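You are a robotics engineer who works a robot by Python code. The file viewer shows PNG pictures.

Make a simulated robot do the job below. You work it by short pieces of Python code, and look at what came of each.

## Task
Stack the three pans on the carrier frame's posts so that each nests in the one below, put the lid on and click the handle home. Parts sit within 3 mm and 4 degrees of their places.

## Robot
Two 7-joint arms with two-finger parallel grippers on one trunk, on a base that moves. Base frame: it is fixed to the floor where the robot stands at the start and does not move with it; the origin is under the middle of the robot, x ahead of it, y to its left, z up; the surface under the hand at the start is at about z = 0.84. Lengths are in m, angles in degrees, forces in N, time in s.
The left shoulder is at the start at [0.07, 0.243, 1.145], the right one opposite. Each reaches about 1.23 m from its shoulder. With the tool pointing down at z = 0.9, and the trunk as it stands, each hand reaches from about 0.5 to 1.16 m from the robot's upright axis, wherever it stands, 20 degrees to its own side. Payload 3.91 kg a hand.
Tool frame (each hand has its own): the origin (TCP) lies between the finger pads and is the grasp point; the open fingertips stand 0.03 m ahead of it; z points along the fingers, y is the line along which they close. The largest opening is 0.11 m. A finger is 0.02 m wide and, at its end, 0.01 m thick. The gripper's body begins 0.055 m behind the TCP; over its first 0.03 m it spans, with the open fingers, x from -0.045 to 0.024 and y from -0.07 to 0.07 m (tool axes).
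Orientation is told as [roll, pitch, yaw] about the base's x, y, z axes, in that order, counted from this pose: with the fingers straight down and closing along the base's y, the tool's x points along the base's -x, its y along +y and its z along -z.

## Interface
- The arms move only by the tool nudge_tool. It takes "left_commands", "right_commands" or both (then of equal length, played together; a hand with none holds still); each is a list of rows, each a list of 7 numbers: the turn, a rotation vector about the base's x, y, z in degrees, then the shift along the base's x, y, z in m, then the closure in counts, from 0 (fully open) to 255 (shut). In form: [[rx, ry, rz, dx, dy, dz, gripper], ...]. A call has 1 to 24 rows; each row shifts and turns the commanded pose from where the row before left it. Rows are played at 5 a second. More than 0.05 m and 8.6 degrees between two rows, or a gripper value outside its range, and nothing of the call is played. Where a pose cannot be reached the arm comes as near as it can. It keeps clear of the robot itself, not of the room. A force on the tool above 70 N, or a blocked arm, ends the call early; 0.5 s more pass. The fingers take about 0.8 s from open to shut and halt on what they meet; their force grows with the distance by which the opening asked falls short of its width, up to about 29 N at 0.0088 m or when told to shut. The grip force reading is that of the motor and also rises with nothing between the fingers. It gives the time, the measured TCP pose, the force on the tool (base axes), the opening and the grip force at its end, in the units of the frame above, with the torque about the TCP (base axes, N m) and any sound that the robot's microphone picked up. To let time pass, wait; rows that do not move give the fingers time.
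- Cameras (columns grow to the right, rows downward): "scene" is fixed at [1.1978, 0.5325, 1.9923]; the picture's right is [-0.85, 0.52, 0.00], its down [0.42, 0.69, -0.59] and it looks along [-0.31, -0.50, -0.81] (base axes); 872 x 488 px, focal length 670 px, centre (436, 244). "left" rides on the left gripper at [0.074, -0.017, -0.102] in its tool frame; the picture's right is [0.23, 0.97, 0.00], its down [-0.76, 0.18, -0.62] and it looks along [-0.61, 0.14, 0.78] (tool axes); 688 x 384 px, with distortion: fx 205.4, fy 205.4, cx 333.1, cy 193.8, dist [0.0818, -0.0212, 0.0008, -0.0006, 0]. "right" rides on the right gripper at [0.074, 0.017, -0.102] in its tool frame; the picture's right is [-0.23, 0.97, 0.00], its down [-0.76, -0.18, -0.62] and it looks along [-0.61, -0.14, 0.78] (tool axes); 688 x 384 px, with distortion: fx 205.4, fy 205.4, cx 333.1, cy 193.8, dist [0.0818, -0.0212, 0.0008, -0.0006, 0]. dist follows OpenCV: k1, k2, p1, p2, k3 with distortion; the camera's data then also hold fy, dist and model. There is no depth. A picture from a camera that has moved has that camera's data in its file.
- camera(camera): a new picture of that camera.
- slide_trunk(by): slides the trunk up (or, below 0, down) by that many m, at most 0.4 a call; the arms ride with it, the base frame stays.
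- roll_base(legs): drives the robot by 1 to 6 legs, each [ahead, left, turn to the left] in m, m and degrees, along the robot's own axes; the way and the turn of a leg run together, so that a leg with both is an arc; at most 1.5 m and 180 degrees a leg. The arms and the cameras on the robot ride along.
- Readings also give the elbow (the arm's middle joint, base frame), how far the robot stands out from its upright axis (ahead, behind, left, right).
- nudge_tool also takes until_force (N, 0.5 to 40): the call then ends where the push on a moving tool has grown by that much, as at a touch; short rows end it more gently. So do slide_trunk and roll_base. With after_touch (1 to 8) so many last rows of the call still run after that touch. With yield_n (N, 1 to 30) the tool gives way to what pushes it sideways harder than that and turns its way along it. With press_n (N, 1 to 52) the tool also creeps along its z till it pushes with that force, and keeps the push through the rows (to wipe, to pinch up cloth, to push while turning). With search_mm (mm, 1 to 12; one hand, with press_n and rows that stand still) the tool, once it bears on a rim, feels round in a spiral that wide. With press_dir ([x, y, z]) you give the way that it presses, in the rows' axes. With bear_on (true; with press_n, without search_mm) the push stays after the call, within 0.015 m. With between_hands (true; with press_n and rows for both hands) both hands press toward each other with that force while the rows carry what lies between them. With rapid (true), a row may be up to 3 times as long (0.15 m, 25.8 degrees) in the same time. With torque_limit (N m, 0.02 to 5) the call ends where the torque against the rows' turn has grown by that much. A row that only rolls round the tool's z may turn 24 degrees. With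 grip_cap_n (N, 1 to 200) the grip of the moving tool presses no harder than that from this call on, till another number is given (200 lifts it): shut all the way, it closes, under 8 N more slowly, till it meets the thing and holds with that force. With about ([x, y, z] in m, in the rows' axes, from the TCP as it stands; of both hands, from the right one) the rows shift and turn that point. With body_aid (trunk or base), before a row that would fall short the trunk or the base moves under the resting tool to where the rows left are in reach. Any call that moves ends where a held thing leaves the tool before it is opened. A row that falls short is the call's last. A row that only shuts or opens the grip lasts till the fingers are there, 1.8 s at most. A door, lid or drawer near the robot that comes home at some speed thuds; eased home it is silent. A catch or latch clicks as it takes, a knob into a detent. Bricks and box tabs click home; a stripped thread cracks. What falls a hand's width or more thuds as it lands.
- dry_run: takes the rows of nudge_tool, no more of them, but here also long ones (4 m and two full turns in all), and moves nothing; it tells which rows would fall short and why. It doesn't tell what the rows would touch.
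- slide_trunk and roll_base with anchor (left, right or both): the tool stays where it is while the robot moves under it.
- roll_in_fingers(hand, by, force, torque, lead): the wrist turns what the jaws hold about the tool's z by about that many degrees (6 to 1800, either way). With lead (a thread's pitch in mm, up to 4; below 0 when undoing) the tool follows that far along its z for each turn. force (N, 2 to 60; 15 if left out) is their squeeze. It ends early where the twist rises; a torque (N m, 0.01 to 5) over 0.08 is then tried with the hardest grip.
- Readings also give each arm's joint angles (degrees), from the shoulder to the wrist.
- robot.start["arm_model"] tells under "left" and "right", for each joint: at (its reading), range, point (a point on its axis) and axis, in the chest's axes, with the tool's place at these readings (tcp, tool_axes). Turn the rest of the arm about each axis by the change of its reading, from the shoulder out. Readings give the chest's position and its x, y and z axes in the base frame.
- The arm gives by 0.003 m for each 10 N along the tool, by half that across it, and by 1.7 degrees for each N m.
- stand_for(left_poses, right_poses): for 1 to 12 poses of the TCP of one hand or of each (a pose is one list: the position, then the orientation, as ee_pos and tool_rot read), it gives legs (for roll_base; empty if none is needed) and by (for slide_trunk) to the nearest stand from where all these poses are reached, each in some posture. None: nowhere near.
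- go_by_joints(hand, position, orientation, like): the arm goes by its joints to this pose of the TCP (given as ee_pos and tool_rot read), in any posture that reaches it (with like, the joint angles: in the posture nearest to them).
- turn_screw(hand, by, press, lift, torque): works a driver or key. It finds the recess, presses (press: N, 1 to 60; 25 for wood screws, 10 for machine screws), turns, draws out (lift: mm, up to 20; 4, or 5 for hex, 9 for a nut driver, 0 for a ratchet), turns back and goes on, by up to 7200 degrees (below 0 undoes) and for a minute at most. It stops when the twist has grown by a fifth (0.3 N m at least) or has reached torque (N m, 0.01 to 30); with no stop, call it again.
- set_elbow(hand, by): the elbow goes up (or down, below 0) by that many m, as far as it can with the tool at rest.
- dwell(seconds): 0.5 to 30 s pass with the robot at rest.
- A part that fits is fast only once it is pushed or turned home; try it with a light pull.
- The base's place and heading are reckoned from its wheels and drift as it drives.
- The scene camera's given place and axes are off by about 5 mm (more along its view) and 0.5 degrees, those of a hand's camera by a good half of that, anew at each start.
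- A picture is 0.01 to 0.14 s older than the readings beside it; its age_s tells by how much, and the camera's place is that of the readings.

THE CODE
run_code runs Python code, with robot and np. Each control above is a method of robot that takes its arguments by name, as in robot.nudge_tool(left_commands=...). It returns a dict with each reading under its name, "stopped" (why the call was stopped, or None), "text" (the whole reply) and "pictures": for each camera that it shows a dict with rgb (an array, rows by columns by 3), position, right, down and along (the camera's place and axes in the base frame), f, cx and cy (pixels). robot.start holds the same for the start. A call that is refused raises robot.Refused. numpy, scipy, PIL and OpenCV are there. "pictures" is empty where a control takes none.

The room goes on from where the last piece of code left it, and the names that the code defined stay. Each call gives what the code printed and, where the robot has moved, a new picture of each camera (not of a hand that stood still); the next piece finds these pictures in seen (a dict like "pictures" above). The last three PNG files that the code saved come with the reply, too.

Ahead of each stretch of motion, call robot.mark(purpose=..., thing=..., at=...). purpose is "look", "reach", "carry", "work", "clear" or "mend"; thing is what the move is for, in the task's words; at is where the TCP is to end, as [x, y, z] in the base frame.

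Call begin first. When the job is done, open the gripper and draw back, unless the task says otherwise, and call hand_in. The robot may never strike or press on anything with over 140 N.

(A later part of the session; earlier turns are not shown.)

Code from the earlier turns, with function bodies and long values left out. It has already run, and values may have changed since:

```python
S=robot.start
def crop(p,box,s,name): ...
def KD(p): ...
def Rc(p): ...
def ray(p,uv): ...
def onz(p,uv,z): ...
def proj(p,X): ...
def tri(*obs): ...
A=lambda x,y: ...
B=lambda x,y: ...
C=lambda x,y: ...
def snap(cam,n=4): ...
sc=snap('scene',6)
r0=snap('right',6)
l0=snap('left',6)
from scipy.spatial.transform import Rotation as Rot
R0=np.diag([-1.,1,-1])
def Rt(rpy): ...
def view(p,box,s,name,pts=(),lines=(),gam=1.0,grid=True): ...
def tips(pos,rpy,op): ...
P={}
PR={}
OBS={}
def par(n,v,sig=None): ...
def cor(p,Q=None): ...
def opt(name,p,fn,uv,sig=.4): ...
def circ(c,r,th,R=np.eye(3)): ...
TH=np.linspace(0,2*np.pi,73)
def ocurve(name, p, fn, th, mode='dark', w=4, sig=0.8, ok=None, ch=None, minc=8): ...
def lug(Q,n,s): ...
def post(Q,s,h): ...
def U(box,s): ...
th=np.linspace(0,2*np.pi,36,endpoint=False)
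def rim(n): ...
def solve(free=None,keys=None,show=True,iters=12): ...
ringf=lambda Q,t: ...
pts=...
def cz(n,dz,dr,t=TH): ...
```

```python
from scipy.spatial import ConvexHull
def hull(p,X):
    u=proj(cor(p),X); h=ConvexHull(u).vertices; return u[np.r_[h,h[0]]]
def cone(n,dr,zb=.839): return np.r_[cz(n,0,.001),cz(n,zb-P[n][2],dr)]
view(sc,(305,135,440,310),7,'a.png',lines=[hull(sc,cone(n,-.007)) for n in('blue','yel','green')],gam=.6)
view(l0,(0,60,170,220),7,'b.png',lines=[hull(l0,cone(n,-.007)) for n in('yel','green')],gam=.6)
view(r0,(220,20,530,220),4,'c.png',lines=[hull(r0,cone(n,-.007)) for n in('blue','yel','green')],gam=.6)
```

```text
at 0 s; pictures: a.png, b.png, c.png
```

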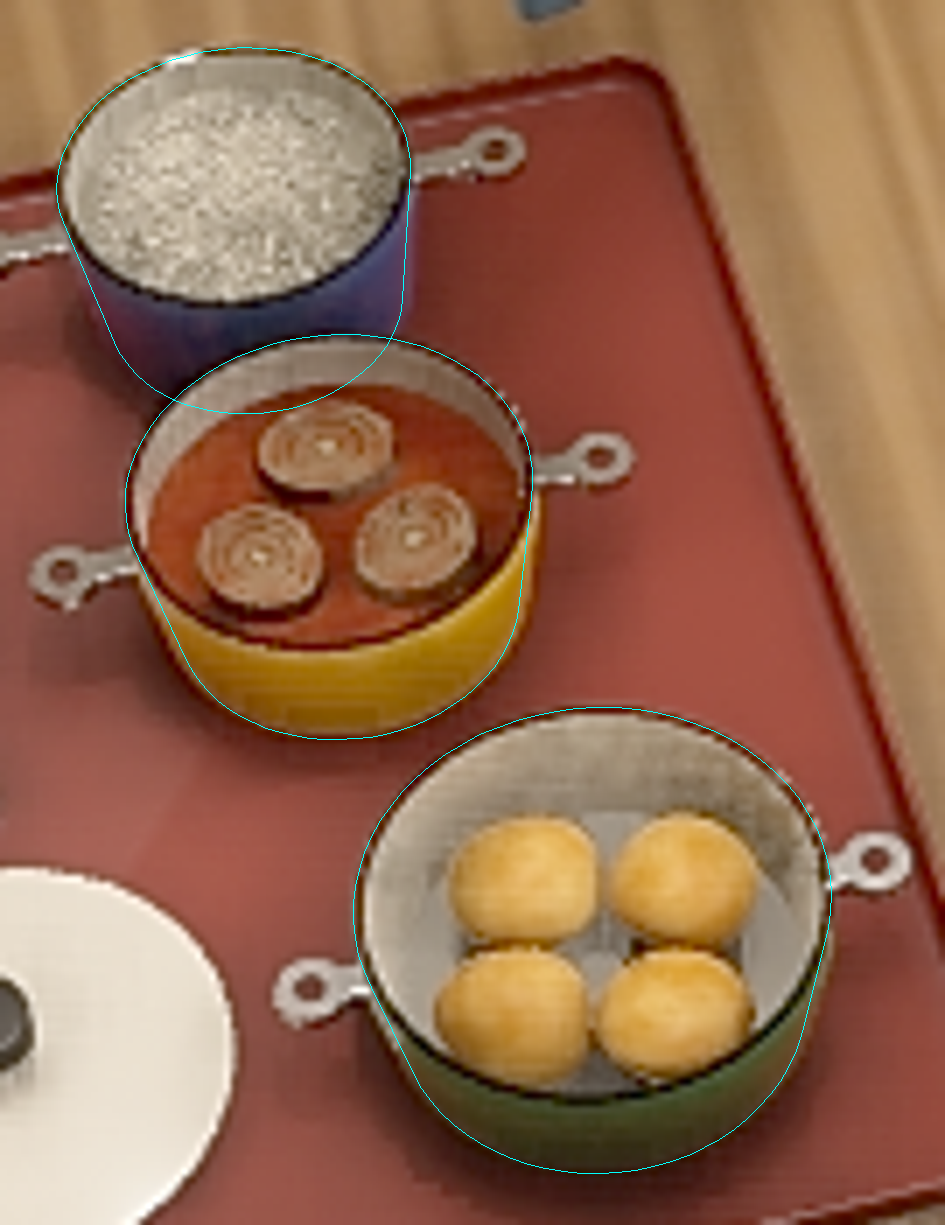

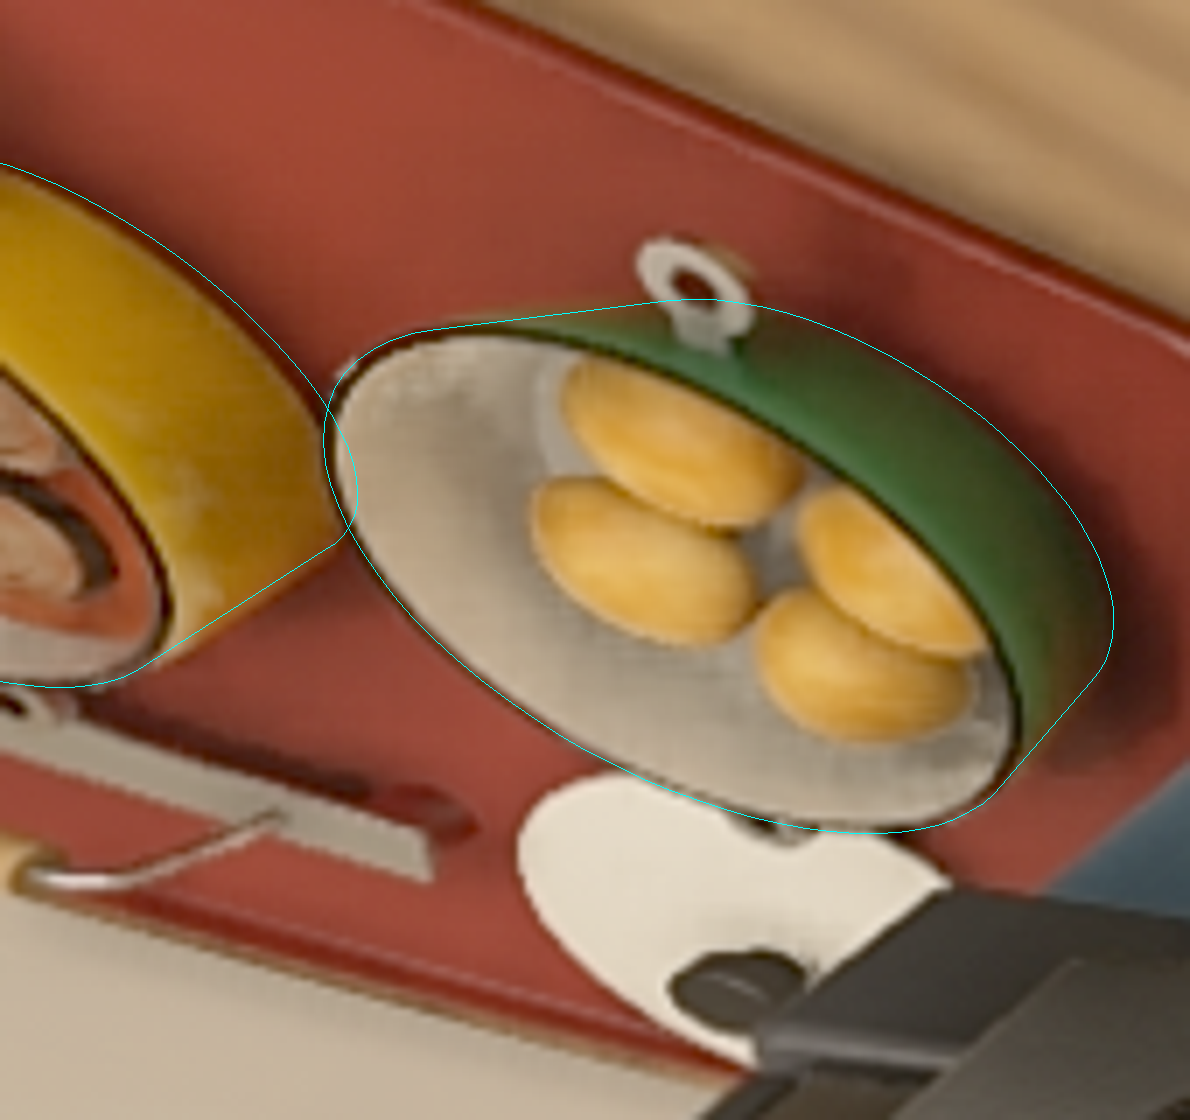

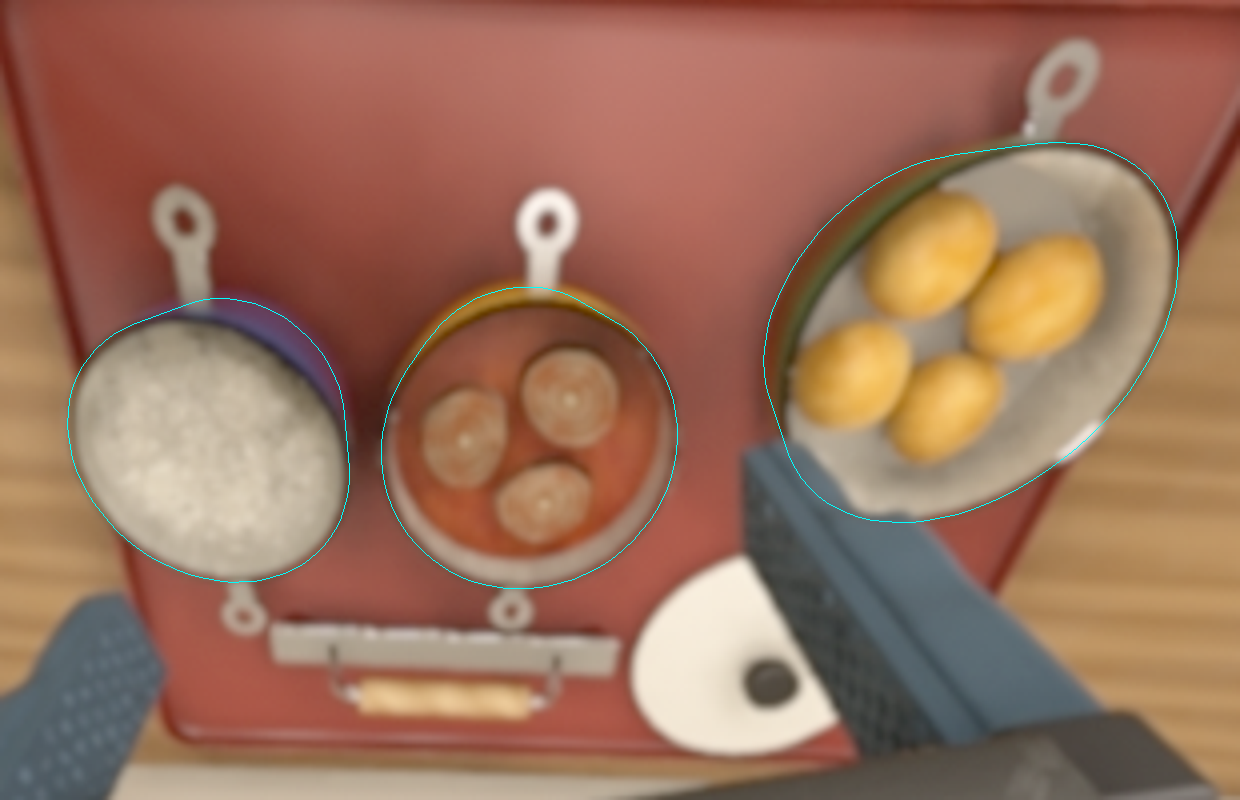

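```python
from scipy.interpolate import BSpline
ST={'r':S,'g':0}
def pose():
    r=ST['r']; return np.array(r['right_ee_pos'],float),np.array(r['right_tool_rot'],float)
def G(op): return float(np.clip(255*(1-op/.11),0,255))
def rows_to(ctrl,rpy=None,g=None,n=None,v=.035,rot_span=(0,1),g_span=(0,1),start=None,ease=True):
    p0,e0=start or pose(); pts=np.array([p0]+[np.array(c,float) for c in ctrl]); k=min(2,len(pts)-1)
    kn=np.r_[[0]*k,np.linspace(0,1,len(pts)-k+1),[1]*k]; cur=BSpline(kn,pts,k)(np.linspace(0,1,400))
    s=np.r_[0,np.cumsum(np.linalg.norm(np.diff(cur,axis=0),axis=1))]+np.arange(400)*1e-12
    rv=np.zeros(3) if rpy is None else (Rot.from_euler('xyz',rpy,degrees=True)*Rot.from_euler('xyz',e0,degrees=True).inv()).as_rotvec(degrees=True)
    n=n or int(max(2,np.ceil(1.35*s[-1]/v),np.ceil(1.35*np.linalg.norm(rv)/7.5/(rot_span[1]-rot_span[0]))))
    t=(np.arange(n)+.5)/n; w=np.minimum(1,np.minimum(t,1-t)/.25) if ease else np.ones(n); u=np.r_[0,np.cumsum(w)]/w.sum()
    X=np.array([np.interp(u*s[-1],s,cur[:,i]) for i in range(3)]).T
    ur=np.clip((u-rot_span[0])/(rot_span[1]-rot_span[0]),0,1); ug=np.clip((u-g_span[0])/(g_span[1]-g_span[0]),0,1)
    g0=ST['g']; g=g0 if g is None else g
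    return [[*map(float,rv*(ur[i+1]-ur[i])),*map(float,X[i+1]-X[i]),float(g0+(g-g0)*ug[i+1])] for i in range(n)]
def rep(r):
    print('t',r['clock'],'pos',r['right_ee_pos'],'rot',r['right_tool_rot'],'F',r['right_ft_force'],'T',r['right_torque'],'op',r['right_opening'],'ff',r['right_finger_force'],'stop',r['stopped'])
def play(rows,full=False,**kw):
    for i in range(0,len(rows),24):
        r=robot.nudge_tool(right_commands=rows[i:i+24],**kw); ST['r']=r; ST['g']=rows[i:i+24][-1][6]
        print(r['text']) if full else rep(r)
        if r['stopped']: break
    return r
def grip_pt(n):
    a=P[n]; return np.array([a[0]+a[3]*np.sin(a[4]),a[1]-a[3]*np.cos(a[4]),a[2]]),np.degrees(a[4])
gp,yaw=grip_pt('blue'); print(gp,yaw)
p0,_=pose()
d1=gp+[0,0,.013]-p0
print(robot.dry_run(right_commands=[[0,0,yaw,*d1,200],[0,0,0,0,0,.22,200],[0,0,-90,.02,.648,0,200],[0,0,0,0,0,-.22,200]])['text'])
robot.mark(purpose='reach',thing='blue pan',at=list(gp+[0,0,.013]))
r=play(rows_to([gp+[0,0,.13],gp+[0,0,.06]],[0,0,yaw],G(.022),v=.045,rot_span=(0,.85),g_span=(0,.8)),full=True)
r1=snap('right'); s1=snap('scene')
view(r1,(200,0,600,250),3,'a.png',lines=[proj(cor(r1),rim(n)(P,TH)) for n in('blue','yel')],pts=proj(cor(r1),[lug(P,n,s) for n in('blue','yel') for s in(1,-1)]))
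```

```text
[ 0.838  -0.5126  0.8997] -15.93661537258971
every row is in reach
clock: 2.7
left_ee_pos: [0.6944, 0.2154, 1.1459]
left_tool_rot: [0.1, 0.1, 0.0]
left_ft_force: [-0.4, -1.0, -0.2]
left_torque: [-0.01, 0.01, 0.0]
left_opening: 0.1101
left_finger_force: 0.2
left_joint angles: [84.4, 46.3, -59.9, 112.1, 96.1, -115.4, 66.0]
left_elbow: [0.4713, 0.6122, 1.1247]
right_ee_pos: [0.8366, -0.5104, 0.9603]
right_tool_rot: [0.1, -0.1, -15.7]
right_ft_force: [0.2, 0.0, 0.0]
right_torque: [0.02, 0.01, -0.02]
right_opening: 0.0223
right_finger_force: 0.1
right_joint angles: [79.9, 60.6, -74.0, 87.8, -95.5, 96.3, -138.1]
right_elbow: [0.3647, -0.6956, 1.1008]
right joints allow a turn about the tool's z of: [310.0, -30.0]
trunk travel left (down, up): [-0.59, 0.35]
robot x, y, heading: [-0.0036, 0.0001, -0.0]
stands out: [0.891, 0.27, 0.705, 0.784]
chest position: [0.0113, -0.0019, 1.144]
chest axes: [[1.0, 0.0, -0.0096], [0.0, 1.0, 0.0014], [0.0096, -0.0014, 1.0]]
at 3 s; pictures: scene, right, a.png
```

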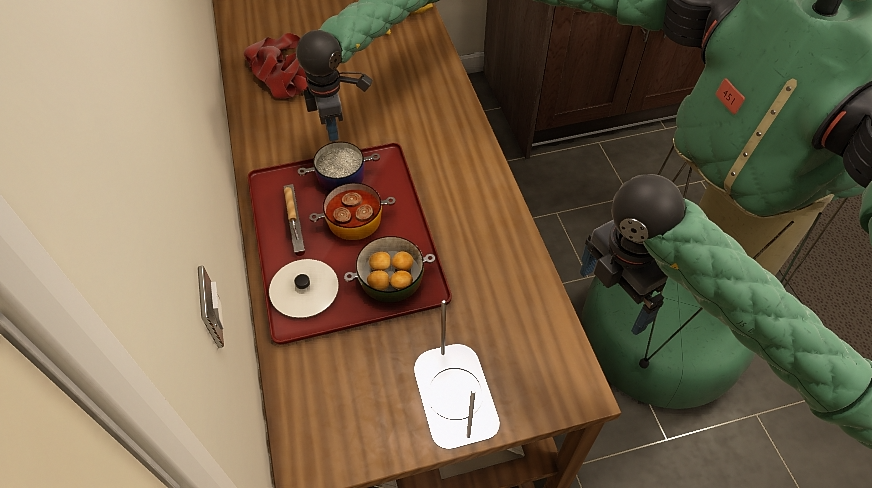

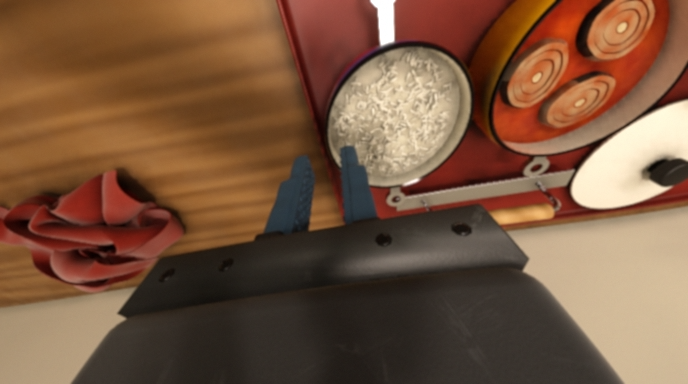

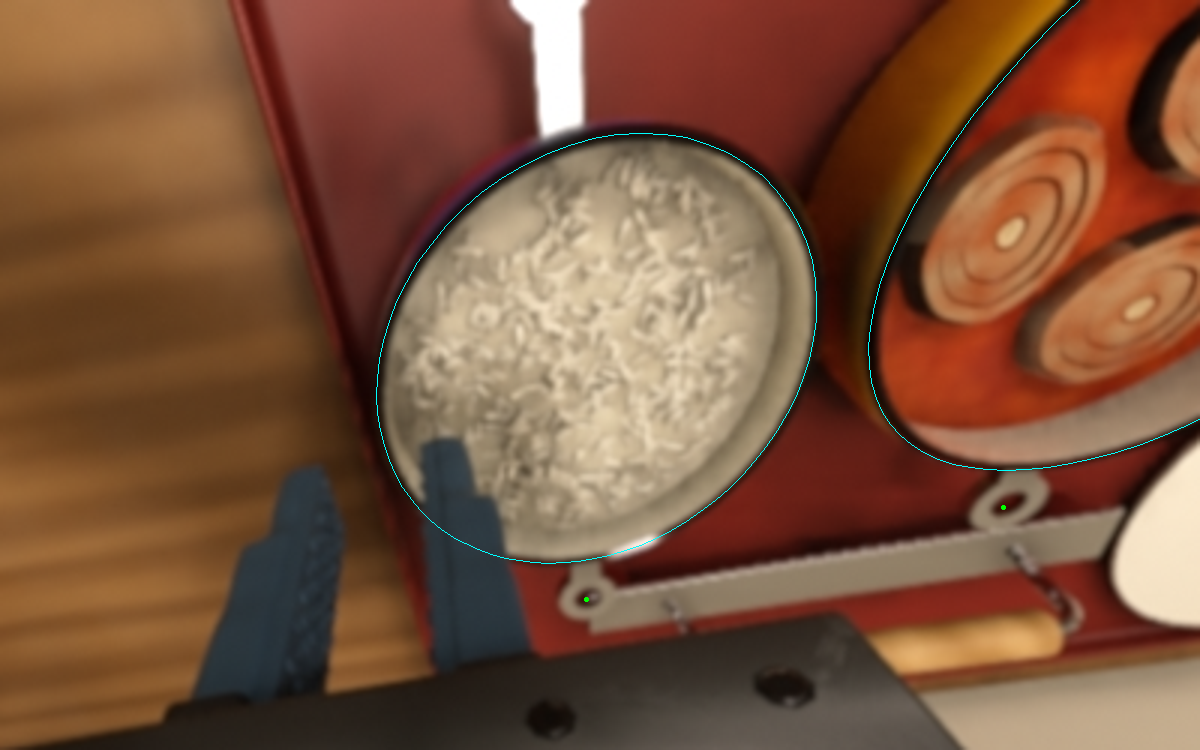

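```python
# tool pose from the camera's data
_a=np.array([-0.61,-0.14,0.78])
Rtc0=Rc(r0)@Rt(S['right_tool_rot']); ptc0=Rt(S['right_tool_rot']).T@(r0['position']-np.array(S['right_ee_pos']))
print(Rtc0,ptc0)
print(Rc(l0)@Rt(S['left_tool_rot']), Rt(S['left_tool_rot']).T@(l0['position']-np.array(S['left_ee_pos'])))
pp=r['pictures']; print(pp.keys())
if 'right' in pp: print(Rc(pp['right'])@Rt(r['right_tool_rot']), Rt(r['right_tool_rot']).T@(pp['right']['position']-np.array(r['right_ee_pos'])))
def tool_of(p):
    R=Rc(p).T@Rtc0; return p['position']-R@ptc0,R
def rpy_of(R): return Rot.from_matrix(R@R0.T).as_euler('xyz',degrees=True)
t,R=tool_of(r1); print(t,rpy_of(R)); print(r1['rd'])
tr1=tips(t,rpy_of(R),.0223)
view(r1,(280,130,420,220),9,'a.png',lines=[proj(cor(r1),x) for x in tr1],gam=.7)
view(s1,(305,95,375,165),12,'b.png',lines=[proj(cor(s1),x) for x in tr1],gam=.7)
view(r1,(480,0,688,230),5,'c.png')
```

```text
[[-0.2258  0.9742 -0.0027]
 [-0.7619 -0.1783 -0.6226]
 [-0.607  -0.1385  0.7825]] [ 0.0724  0.0168 -0.101 ]
[[ 0.2268  0.974  -0.0002]
 [-0.7614  0.1771 -0.6236]
 [-0.6073  0.1416  0.7817]] [ 0.0743 -0.0182 -0.1026]
dict_keys([])
[ 0.8363 -0.5115  0.96  ] [ -0.0469  -0.0653 -15.7667]
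{'stopped': None, 'text': 'taken', 'taken': ''}
at 3 s; pictures: a.png, b.png, c.png
```

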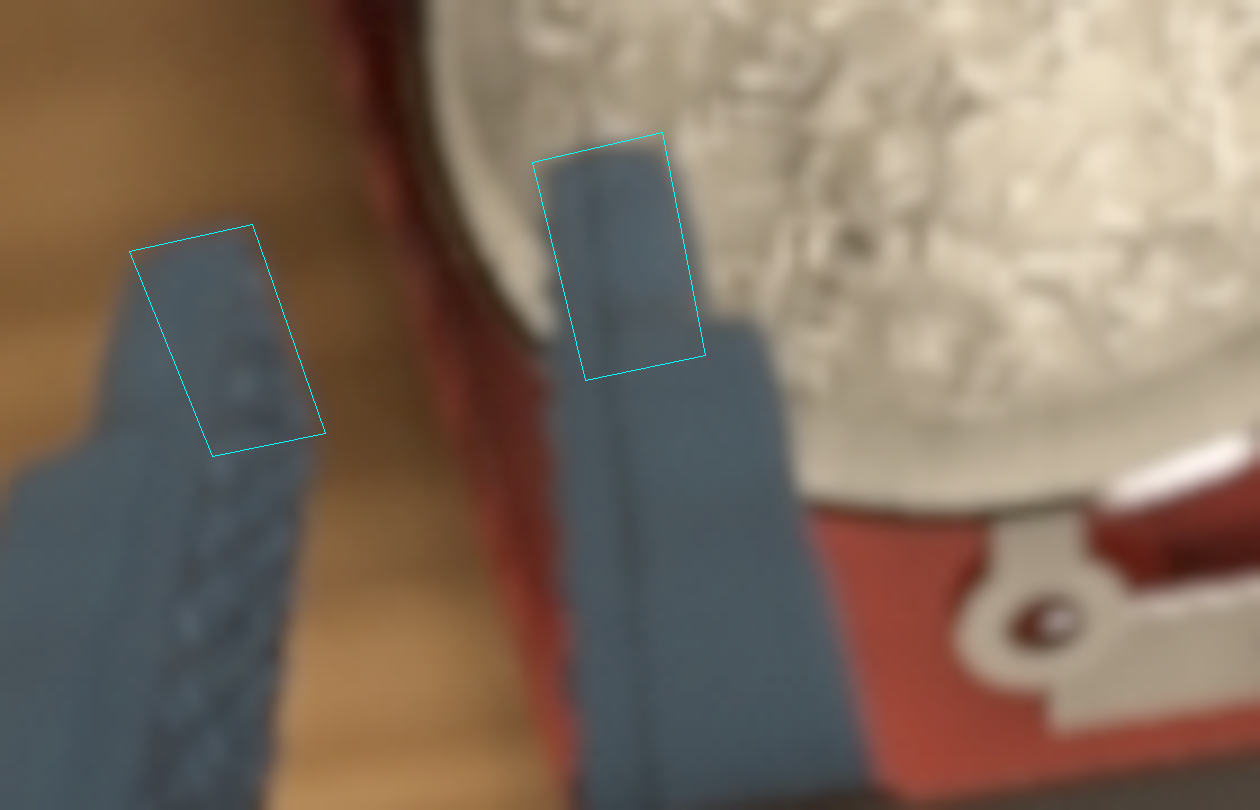

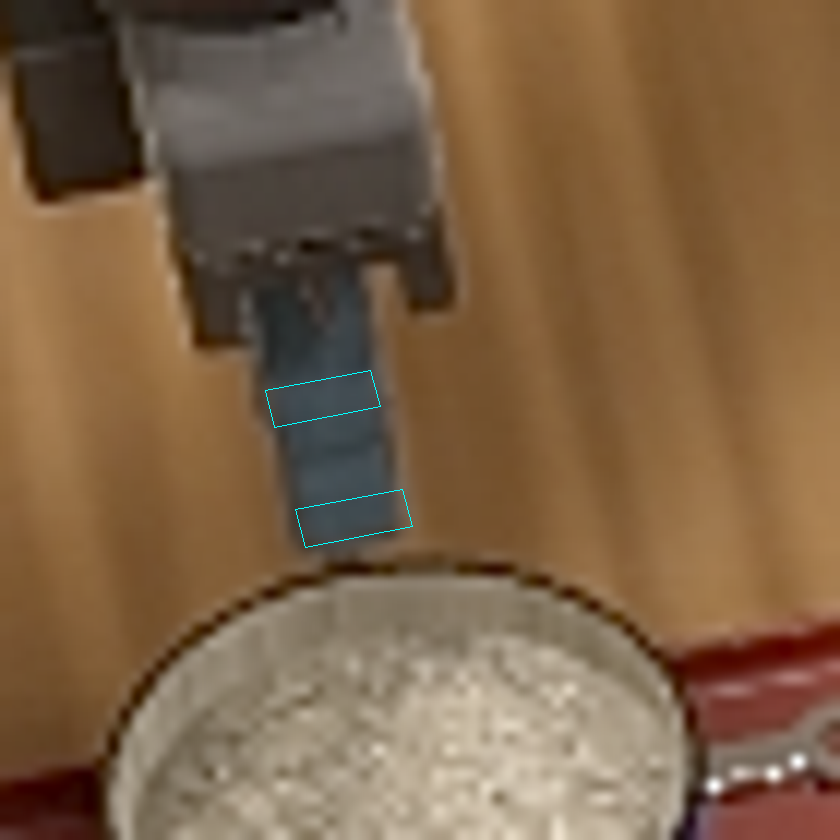

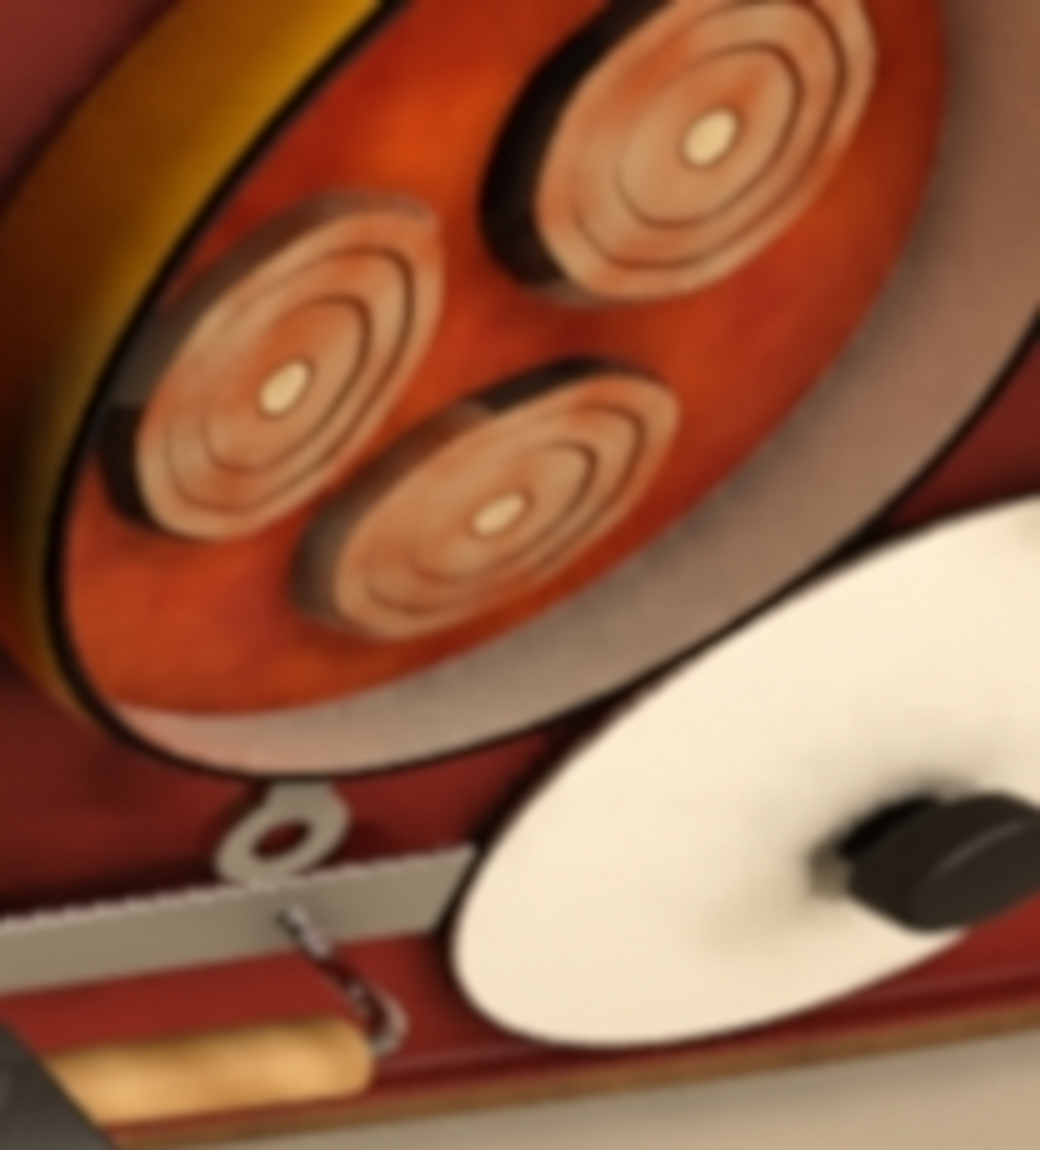

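```python
ang=np.arctan2(.2265,.974); rr=np.array([-np.sin(ang),np.cos(ang),0]); al=np.array([-np.cos(ang)*.6232,-np.sin(ang)*.6232,np.sqrt(1-.6232**2)])
Rtc0=np.array([rr,np.cross(al,rr),al]); ptc0=np.array([.0737,.0171,-.1018]); print(Rtc0)
t,R=tool_of(r0); print('start',t,rpy_of(R)); tr=tips(t,rpy_of(R),.11)
t,R=tool_of(r1); print('now',t,rpy_of(R)); tr1=tips(t,rpy_of(R),.0223)
e=U((280,130),9); f_=U((480,0),5)
opt('rt1',r1,lambda Q:[tr1[1][:2].mean(0),tr1[0][1:3].mean(0)],[e(283,330),e(603,148)],1.)
opt('st1',s1,lambda Q:[tr1[0][2:4].mean(0)],[U((305,95),12)(353,547)],.7)
opt('r1l',r1,lambda Q:[lug(Q,'blue',1),lug(Q,'yel',1)],[e(1044,622),f_(283,838)],.5)
opt('r1y',r1,lambda Q:[Q['y0'],Q['y1'],Q['y2']],[f_(286,387),f_(710,138),f_(499,514)],.5)
def body_ok(u): return u[1]<(229-(u[0]-314)*.142-4 if u[0]<485 else 400 if u[0]>530 else 200)
for it in range(2):
    ocurve('rim r1b',r1,rim('blue'),th,ok=lambda u:not(335<u[0]<372 and u[1]>142),minc=3)
    ocurve('rim r1y',r1,rim('yel'),th,minc=3)
    ocurve('lid r1',r1,rim('lid'),th,mode='edge',ch=[0,1,0],w=5,ok=lambda u:u[0]<660 or u[1]<130)
    solve(show=it==1,iters=7)
print(grip_pt('blue'))
view(r1,(200,0,600,250),3,'a.png',lines=[proj(cor(r1),rim(n)(P,TH)) for n in('blue','yel')]+[proj(cor(r1),cz('blue',-.02,-.001))],pts=proj(cor(r1),[lug(P,n,s) for n in('blue','yel') for s in(1,-1,-.8,-.7)]))
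```

```text
[[-0.2265  0.974   0.    ]
 [-0.7617 -0.1771 -0.6232]
 [-0.607  -0.1412  0.7821]]
start [ 0.8157 -0.3532  1.1278] [ 0.0616  0.1057 -0.0582]
now [ 0.8376 -0.5118  0.9591] [  0.1146  -0.0597 -15.7249]
scene [ 0.0017  0.0006  0.0015 -0.003   0.0059  0.005 ] +- [0.0028 0.0027 0.0023 0.0022 0.0021 0.0017]
left [ 0.0017  0.0031  0.0058 -0.0011  0.0022 -0.0027] +- [0.0006 0.0007 0.0011 0.0028 0.0018 0.0017]
right [ 0.0051 -0.0005  0.0015 -0.0023  0.0027 -0.0064] +- [0.0004 0.0004 0.0008 0.0014 0.0012 0.0016]
blue [ 0.8544 -0.4595  0.8994  0.0546 -0.2748] +- [0.0005 0.0004 0.0009 0.0002 0.004 ]
yel [ 0.8848 -0.3325  0.8949  0.0606 -0.2669] +- [0.0005 0.0004 0.0008 0.0001 0.0037]
green [ 0.8884 -0.162   0.8907  0.0668 -0.274 ] +- [0.0006 0.0005 0.0009 0.0002 0.004 ]
L [0.083] +- [0.0002]
lugd [0.013] +- [0.0003]
frame [0.9099 0.1206 0.8407 1.2953] +- [0.001  0.0008 0.0017 0.0068]
ph [0.1923] +- [0.0027]
ring [0.048 0.003] +- [0.01  0.002]
knob [ 1.0512 -0.2278  0.8734] +- [0.0012 0.0012 0.0018]
y0 [ 0.8746 -0.3573  0.883 ] +- [0.0006 0.0005 0.001 ]
y1 [ 0.8682 -0.3112  0.8831] +- [0.0006 0.0005 0.0009]
y2 [ 0.9112 -0.3291  0.883 ] +- [0.0006 0.0005 0.0009]
lid [ 1.0521 -0.227   0.8476  0.0697] +- [0.0008 0.0006 0.001  0.0002]
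{'sb': 0.9, 'sy': 0.5, 'sg': 0.6, 'rb': 2.4, 'ry': 1.4, 'rg': 0.3, 'lg': 0.4, 'sp': 0.3, 'lp': 0.3, 'rp': 0.4, 'lt': 0.5, 'rt': 0.5, 'st': 0.5, 'sk': 0.1, 'rk': 0.3, 'lk': 0.2, 'sy0': 0.2, 'ry0': 0.1, 'sy1': 0.5, 'ry1': 0.1, 'sy2': 0.7, 'ry2': 0.2, 'rim sblue': 0.5, 'rim rblue': 0.4, 'rim syel': 0.4, 'rim ryel': 0.5, 'rim sgreen': 0.4, 'rim rgreen': 0.6, 'rim lyel': 0.6, 'rim lgreen': 0.4, 'lid s': 0.2, 'lid r': 0.3, 'lid l': 1.0, 'rt1': 0.6, 'st1': 1.0, 'r1l': 1.0, 'r1y': 0.2, 'rim r1b': 1.0, 'rim r1y': 0.8, 'lid r1': 0.3}
(array([ 0.8395, -0.512 ,  0.8994]), np.float64(-15.74554645644546))
at 3 s; pictures: a.png
```

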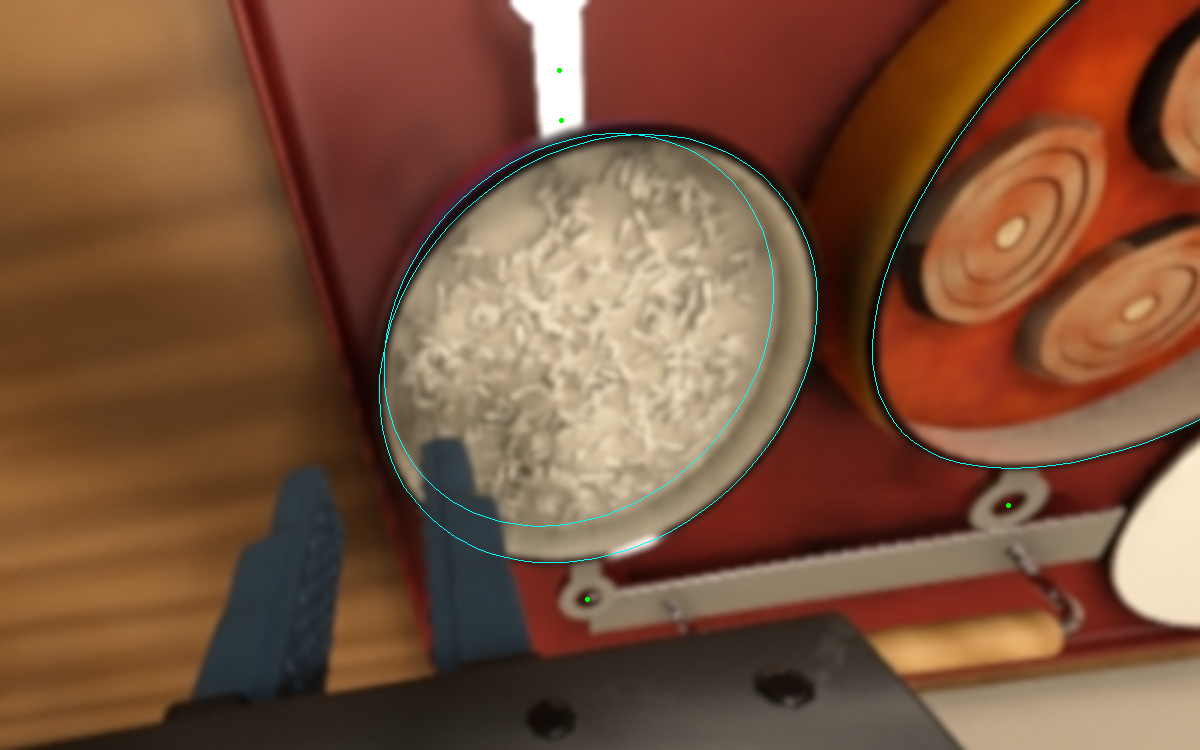

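```python
def pose():
    p=robot.camera(camera='right')['pictures']['right']; t,R=tool_of(p); return t,rpy_of(R)
gp,yaw=grip_pt('blue')
r=play(rows_to([gp+[0,0,.013]],[0,0,yaw],G(.016),n=5,g_span=(0,.4)))
print(pose()); r2=snap('right')
r=play([[0,0,0,0,0,0,255],[0,0,0,0,0,0,255]])
print(pose()); r3=snap('right'); s3=snap('scene')
for p,nm in((r2,'a.png'),(r3,'b.png')):
    view(p,(250,0,600,250),3,nm,lines=[proj(cor(p),rim(n)(P,TH)) for n in('blue',)],pts=proj(cor(p),[lug(P,n,s) for n in('blue',) for s in(1,-1,-.8,-.7)]))
```

```text
t 3.9 pos [0.8401, -0.5096, 0.9206] rot [0.2, -0.2, -15.6] F [0.0, -3.0, 13.0] T [0.04, 0.0, -0.02] op 0.016 ff 0.0 stop None
(array([ 0.8405, -0.5117,  0.9216]), array([  0.3495,  -0.2089, -15.7705]))
t 4.7 pos [0.8398, -0.5092, 0.9208] rot [0.1, 0.0, -15.7] F [-1.5, 0.1, 13.5] T [0.09, 0.02, 0.07] op 0.0034 ff 28.5 stop None
(array([ 0.8413, -0.5108,  0.9201]), array([  0.1251,   0.0086, -15.7296]))
at 5 s; pictures: scene, right, a.png, b.png
```

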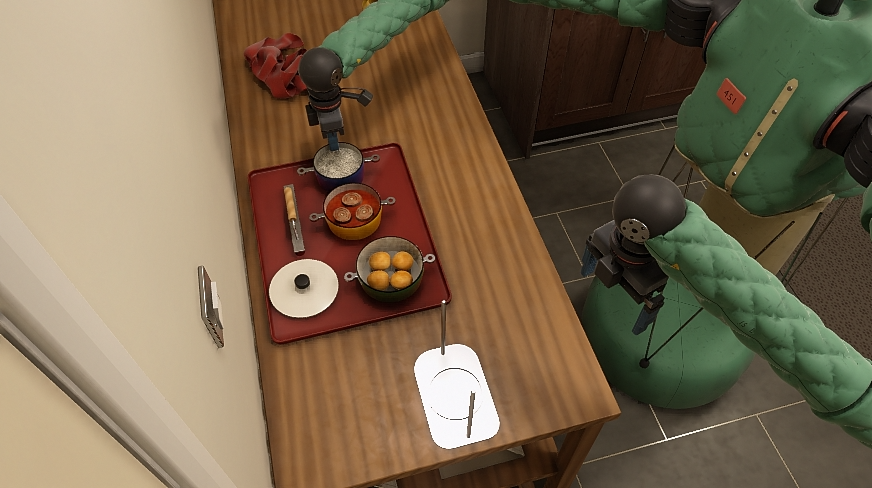

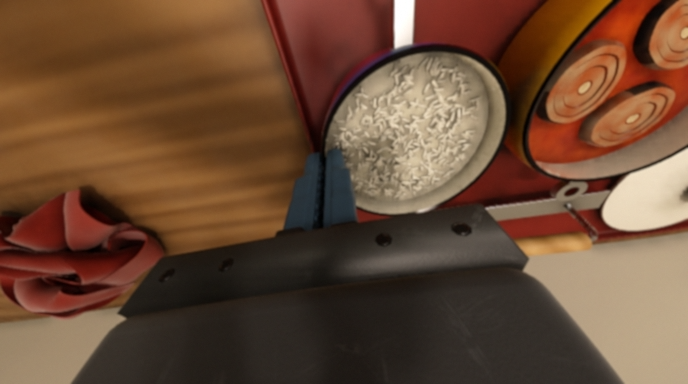

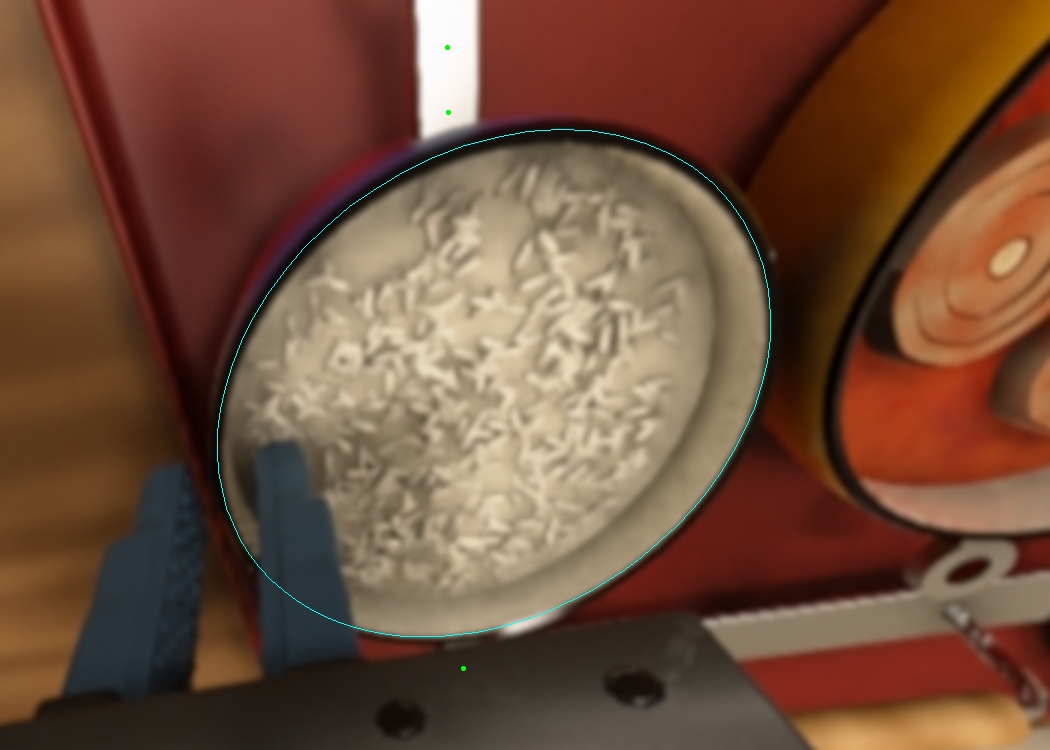

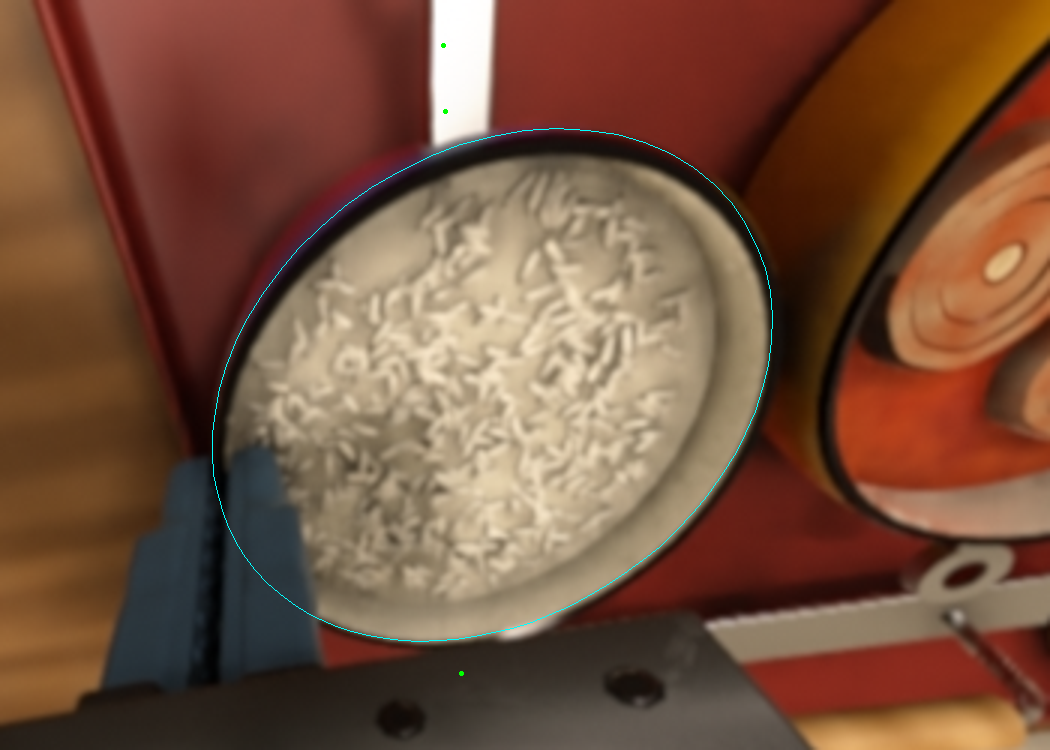

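```python
robot.mark(purpose='carry',thing='blue pan',at=[.857,.136,.922])
r=play([[0,0,0,0,0,dz,255] for dz in(.004,.006,.008,.008,.004,0,0)])
print(pose()); r4=snap('right'); s4=snap('scene')
view(r4,(250,0,600,250),3,'a.png'); view(s4,(290,105,400,215),9,'b.png')
```

```text
t 6.2 pos [0.8397, -0.5109, 0.9449] rot [-0.3, 0.0, -15.7] F [0.0, 0.2, -2.6] T [-0.17, 0.04, 0.0] op 0.0034 ff 29.4 stop None
(array([ 0.8399, -0.5119,  0.9445]), array([ -0.2405,   0.0323, -15.6891]))
at 6 s; pictures: scene, right, a.png, b.png
```

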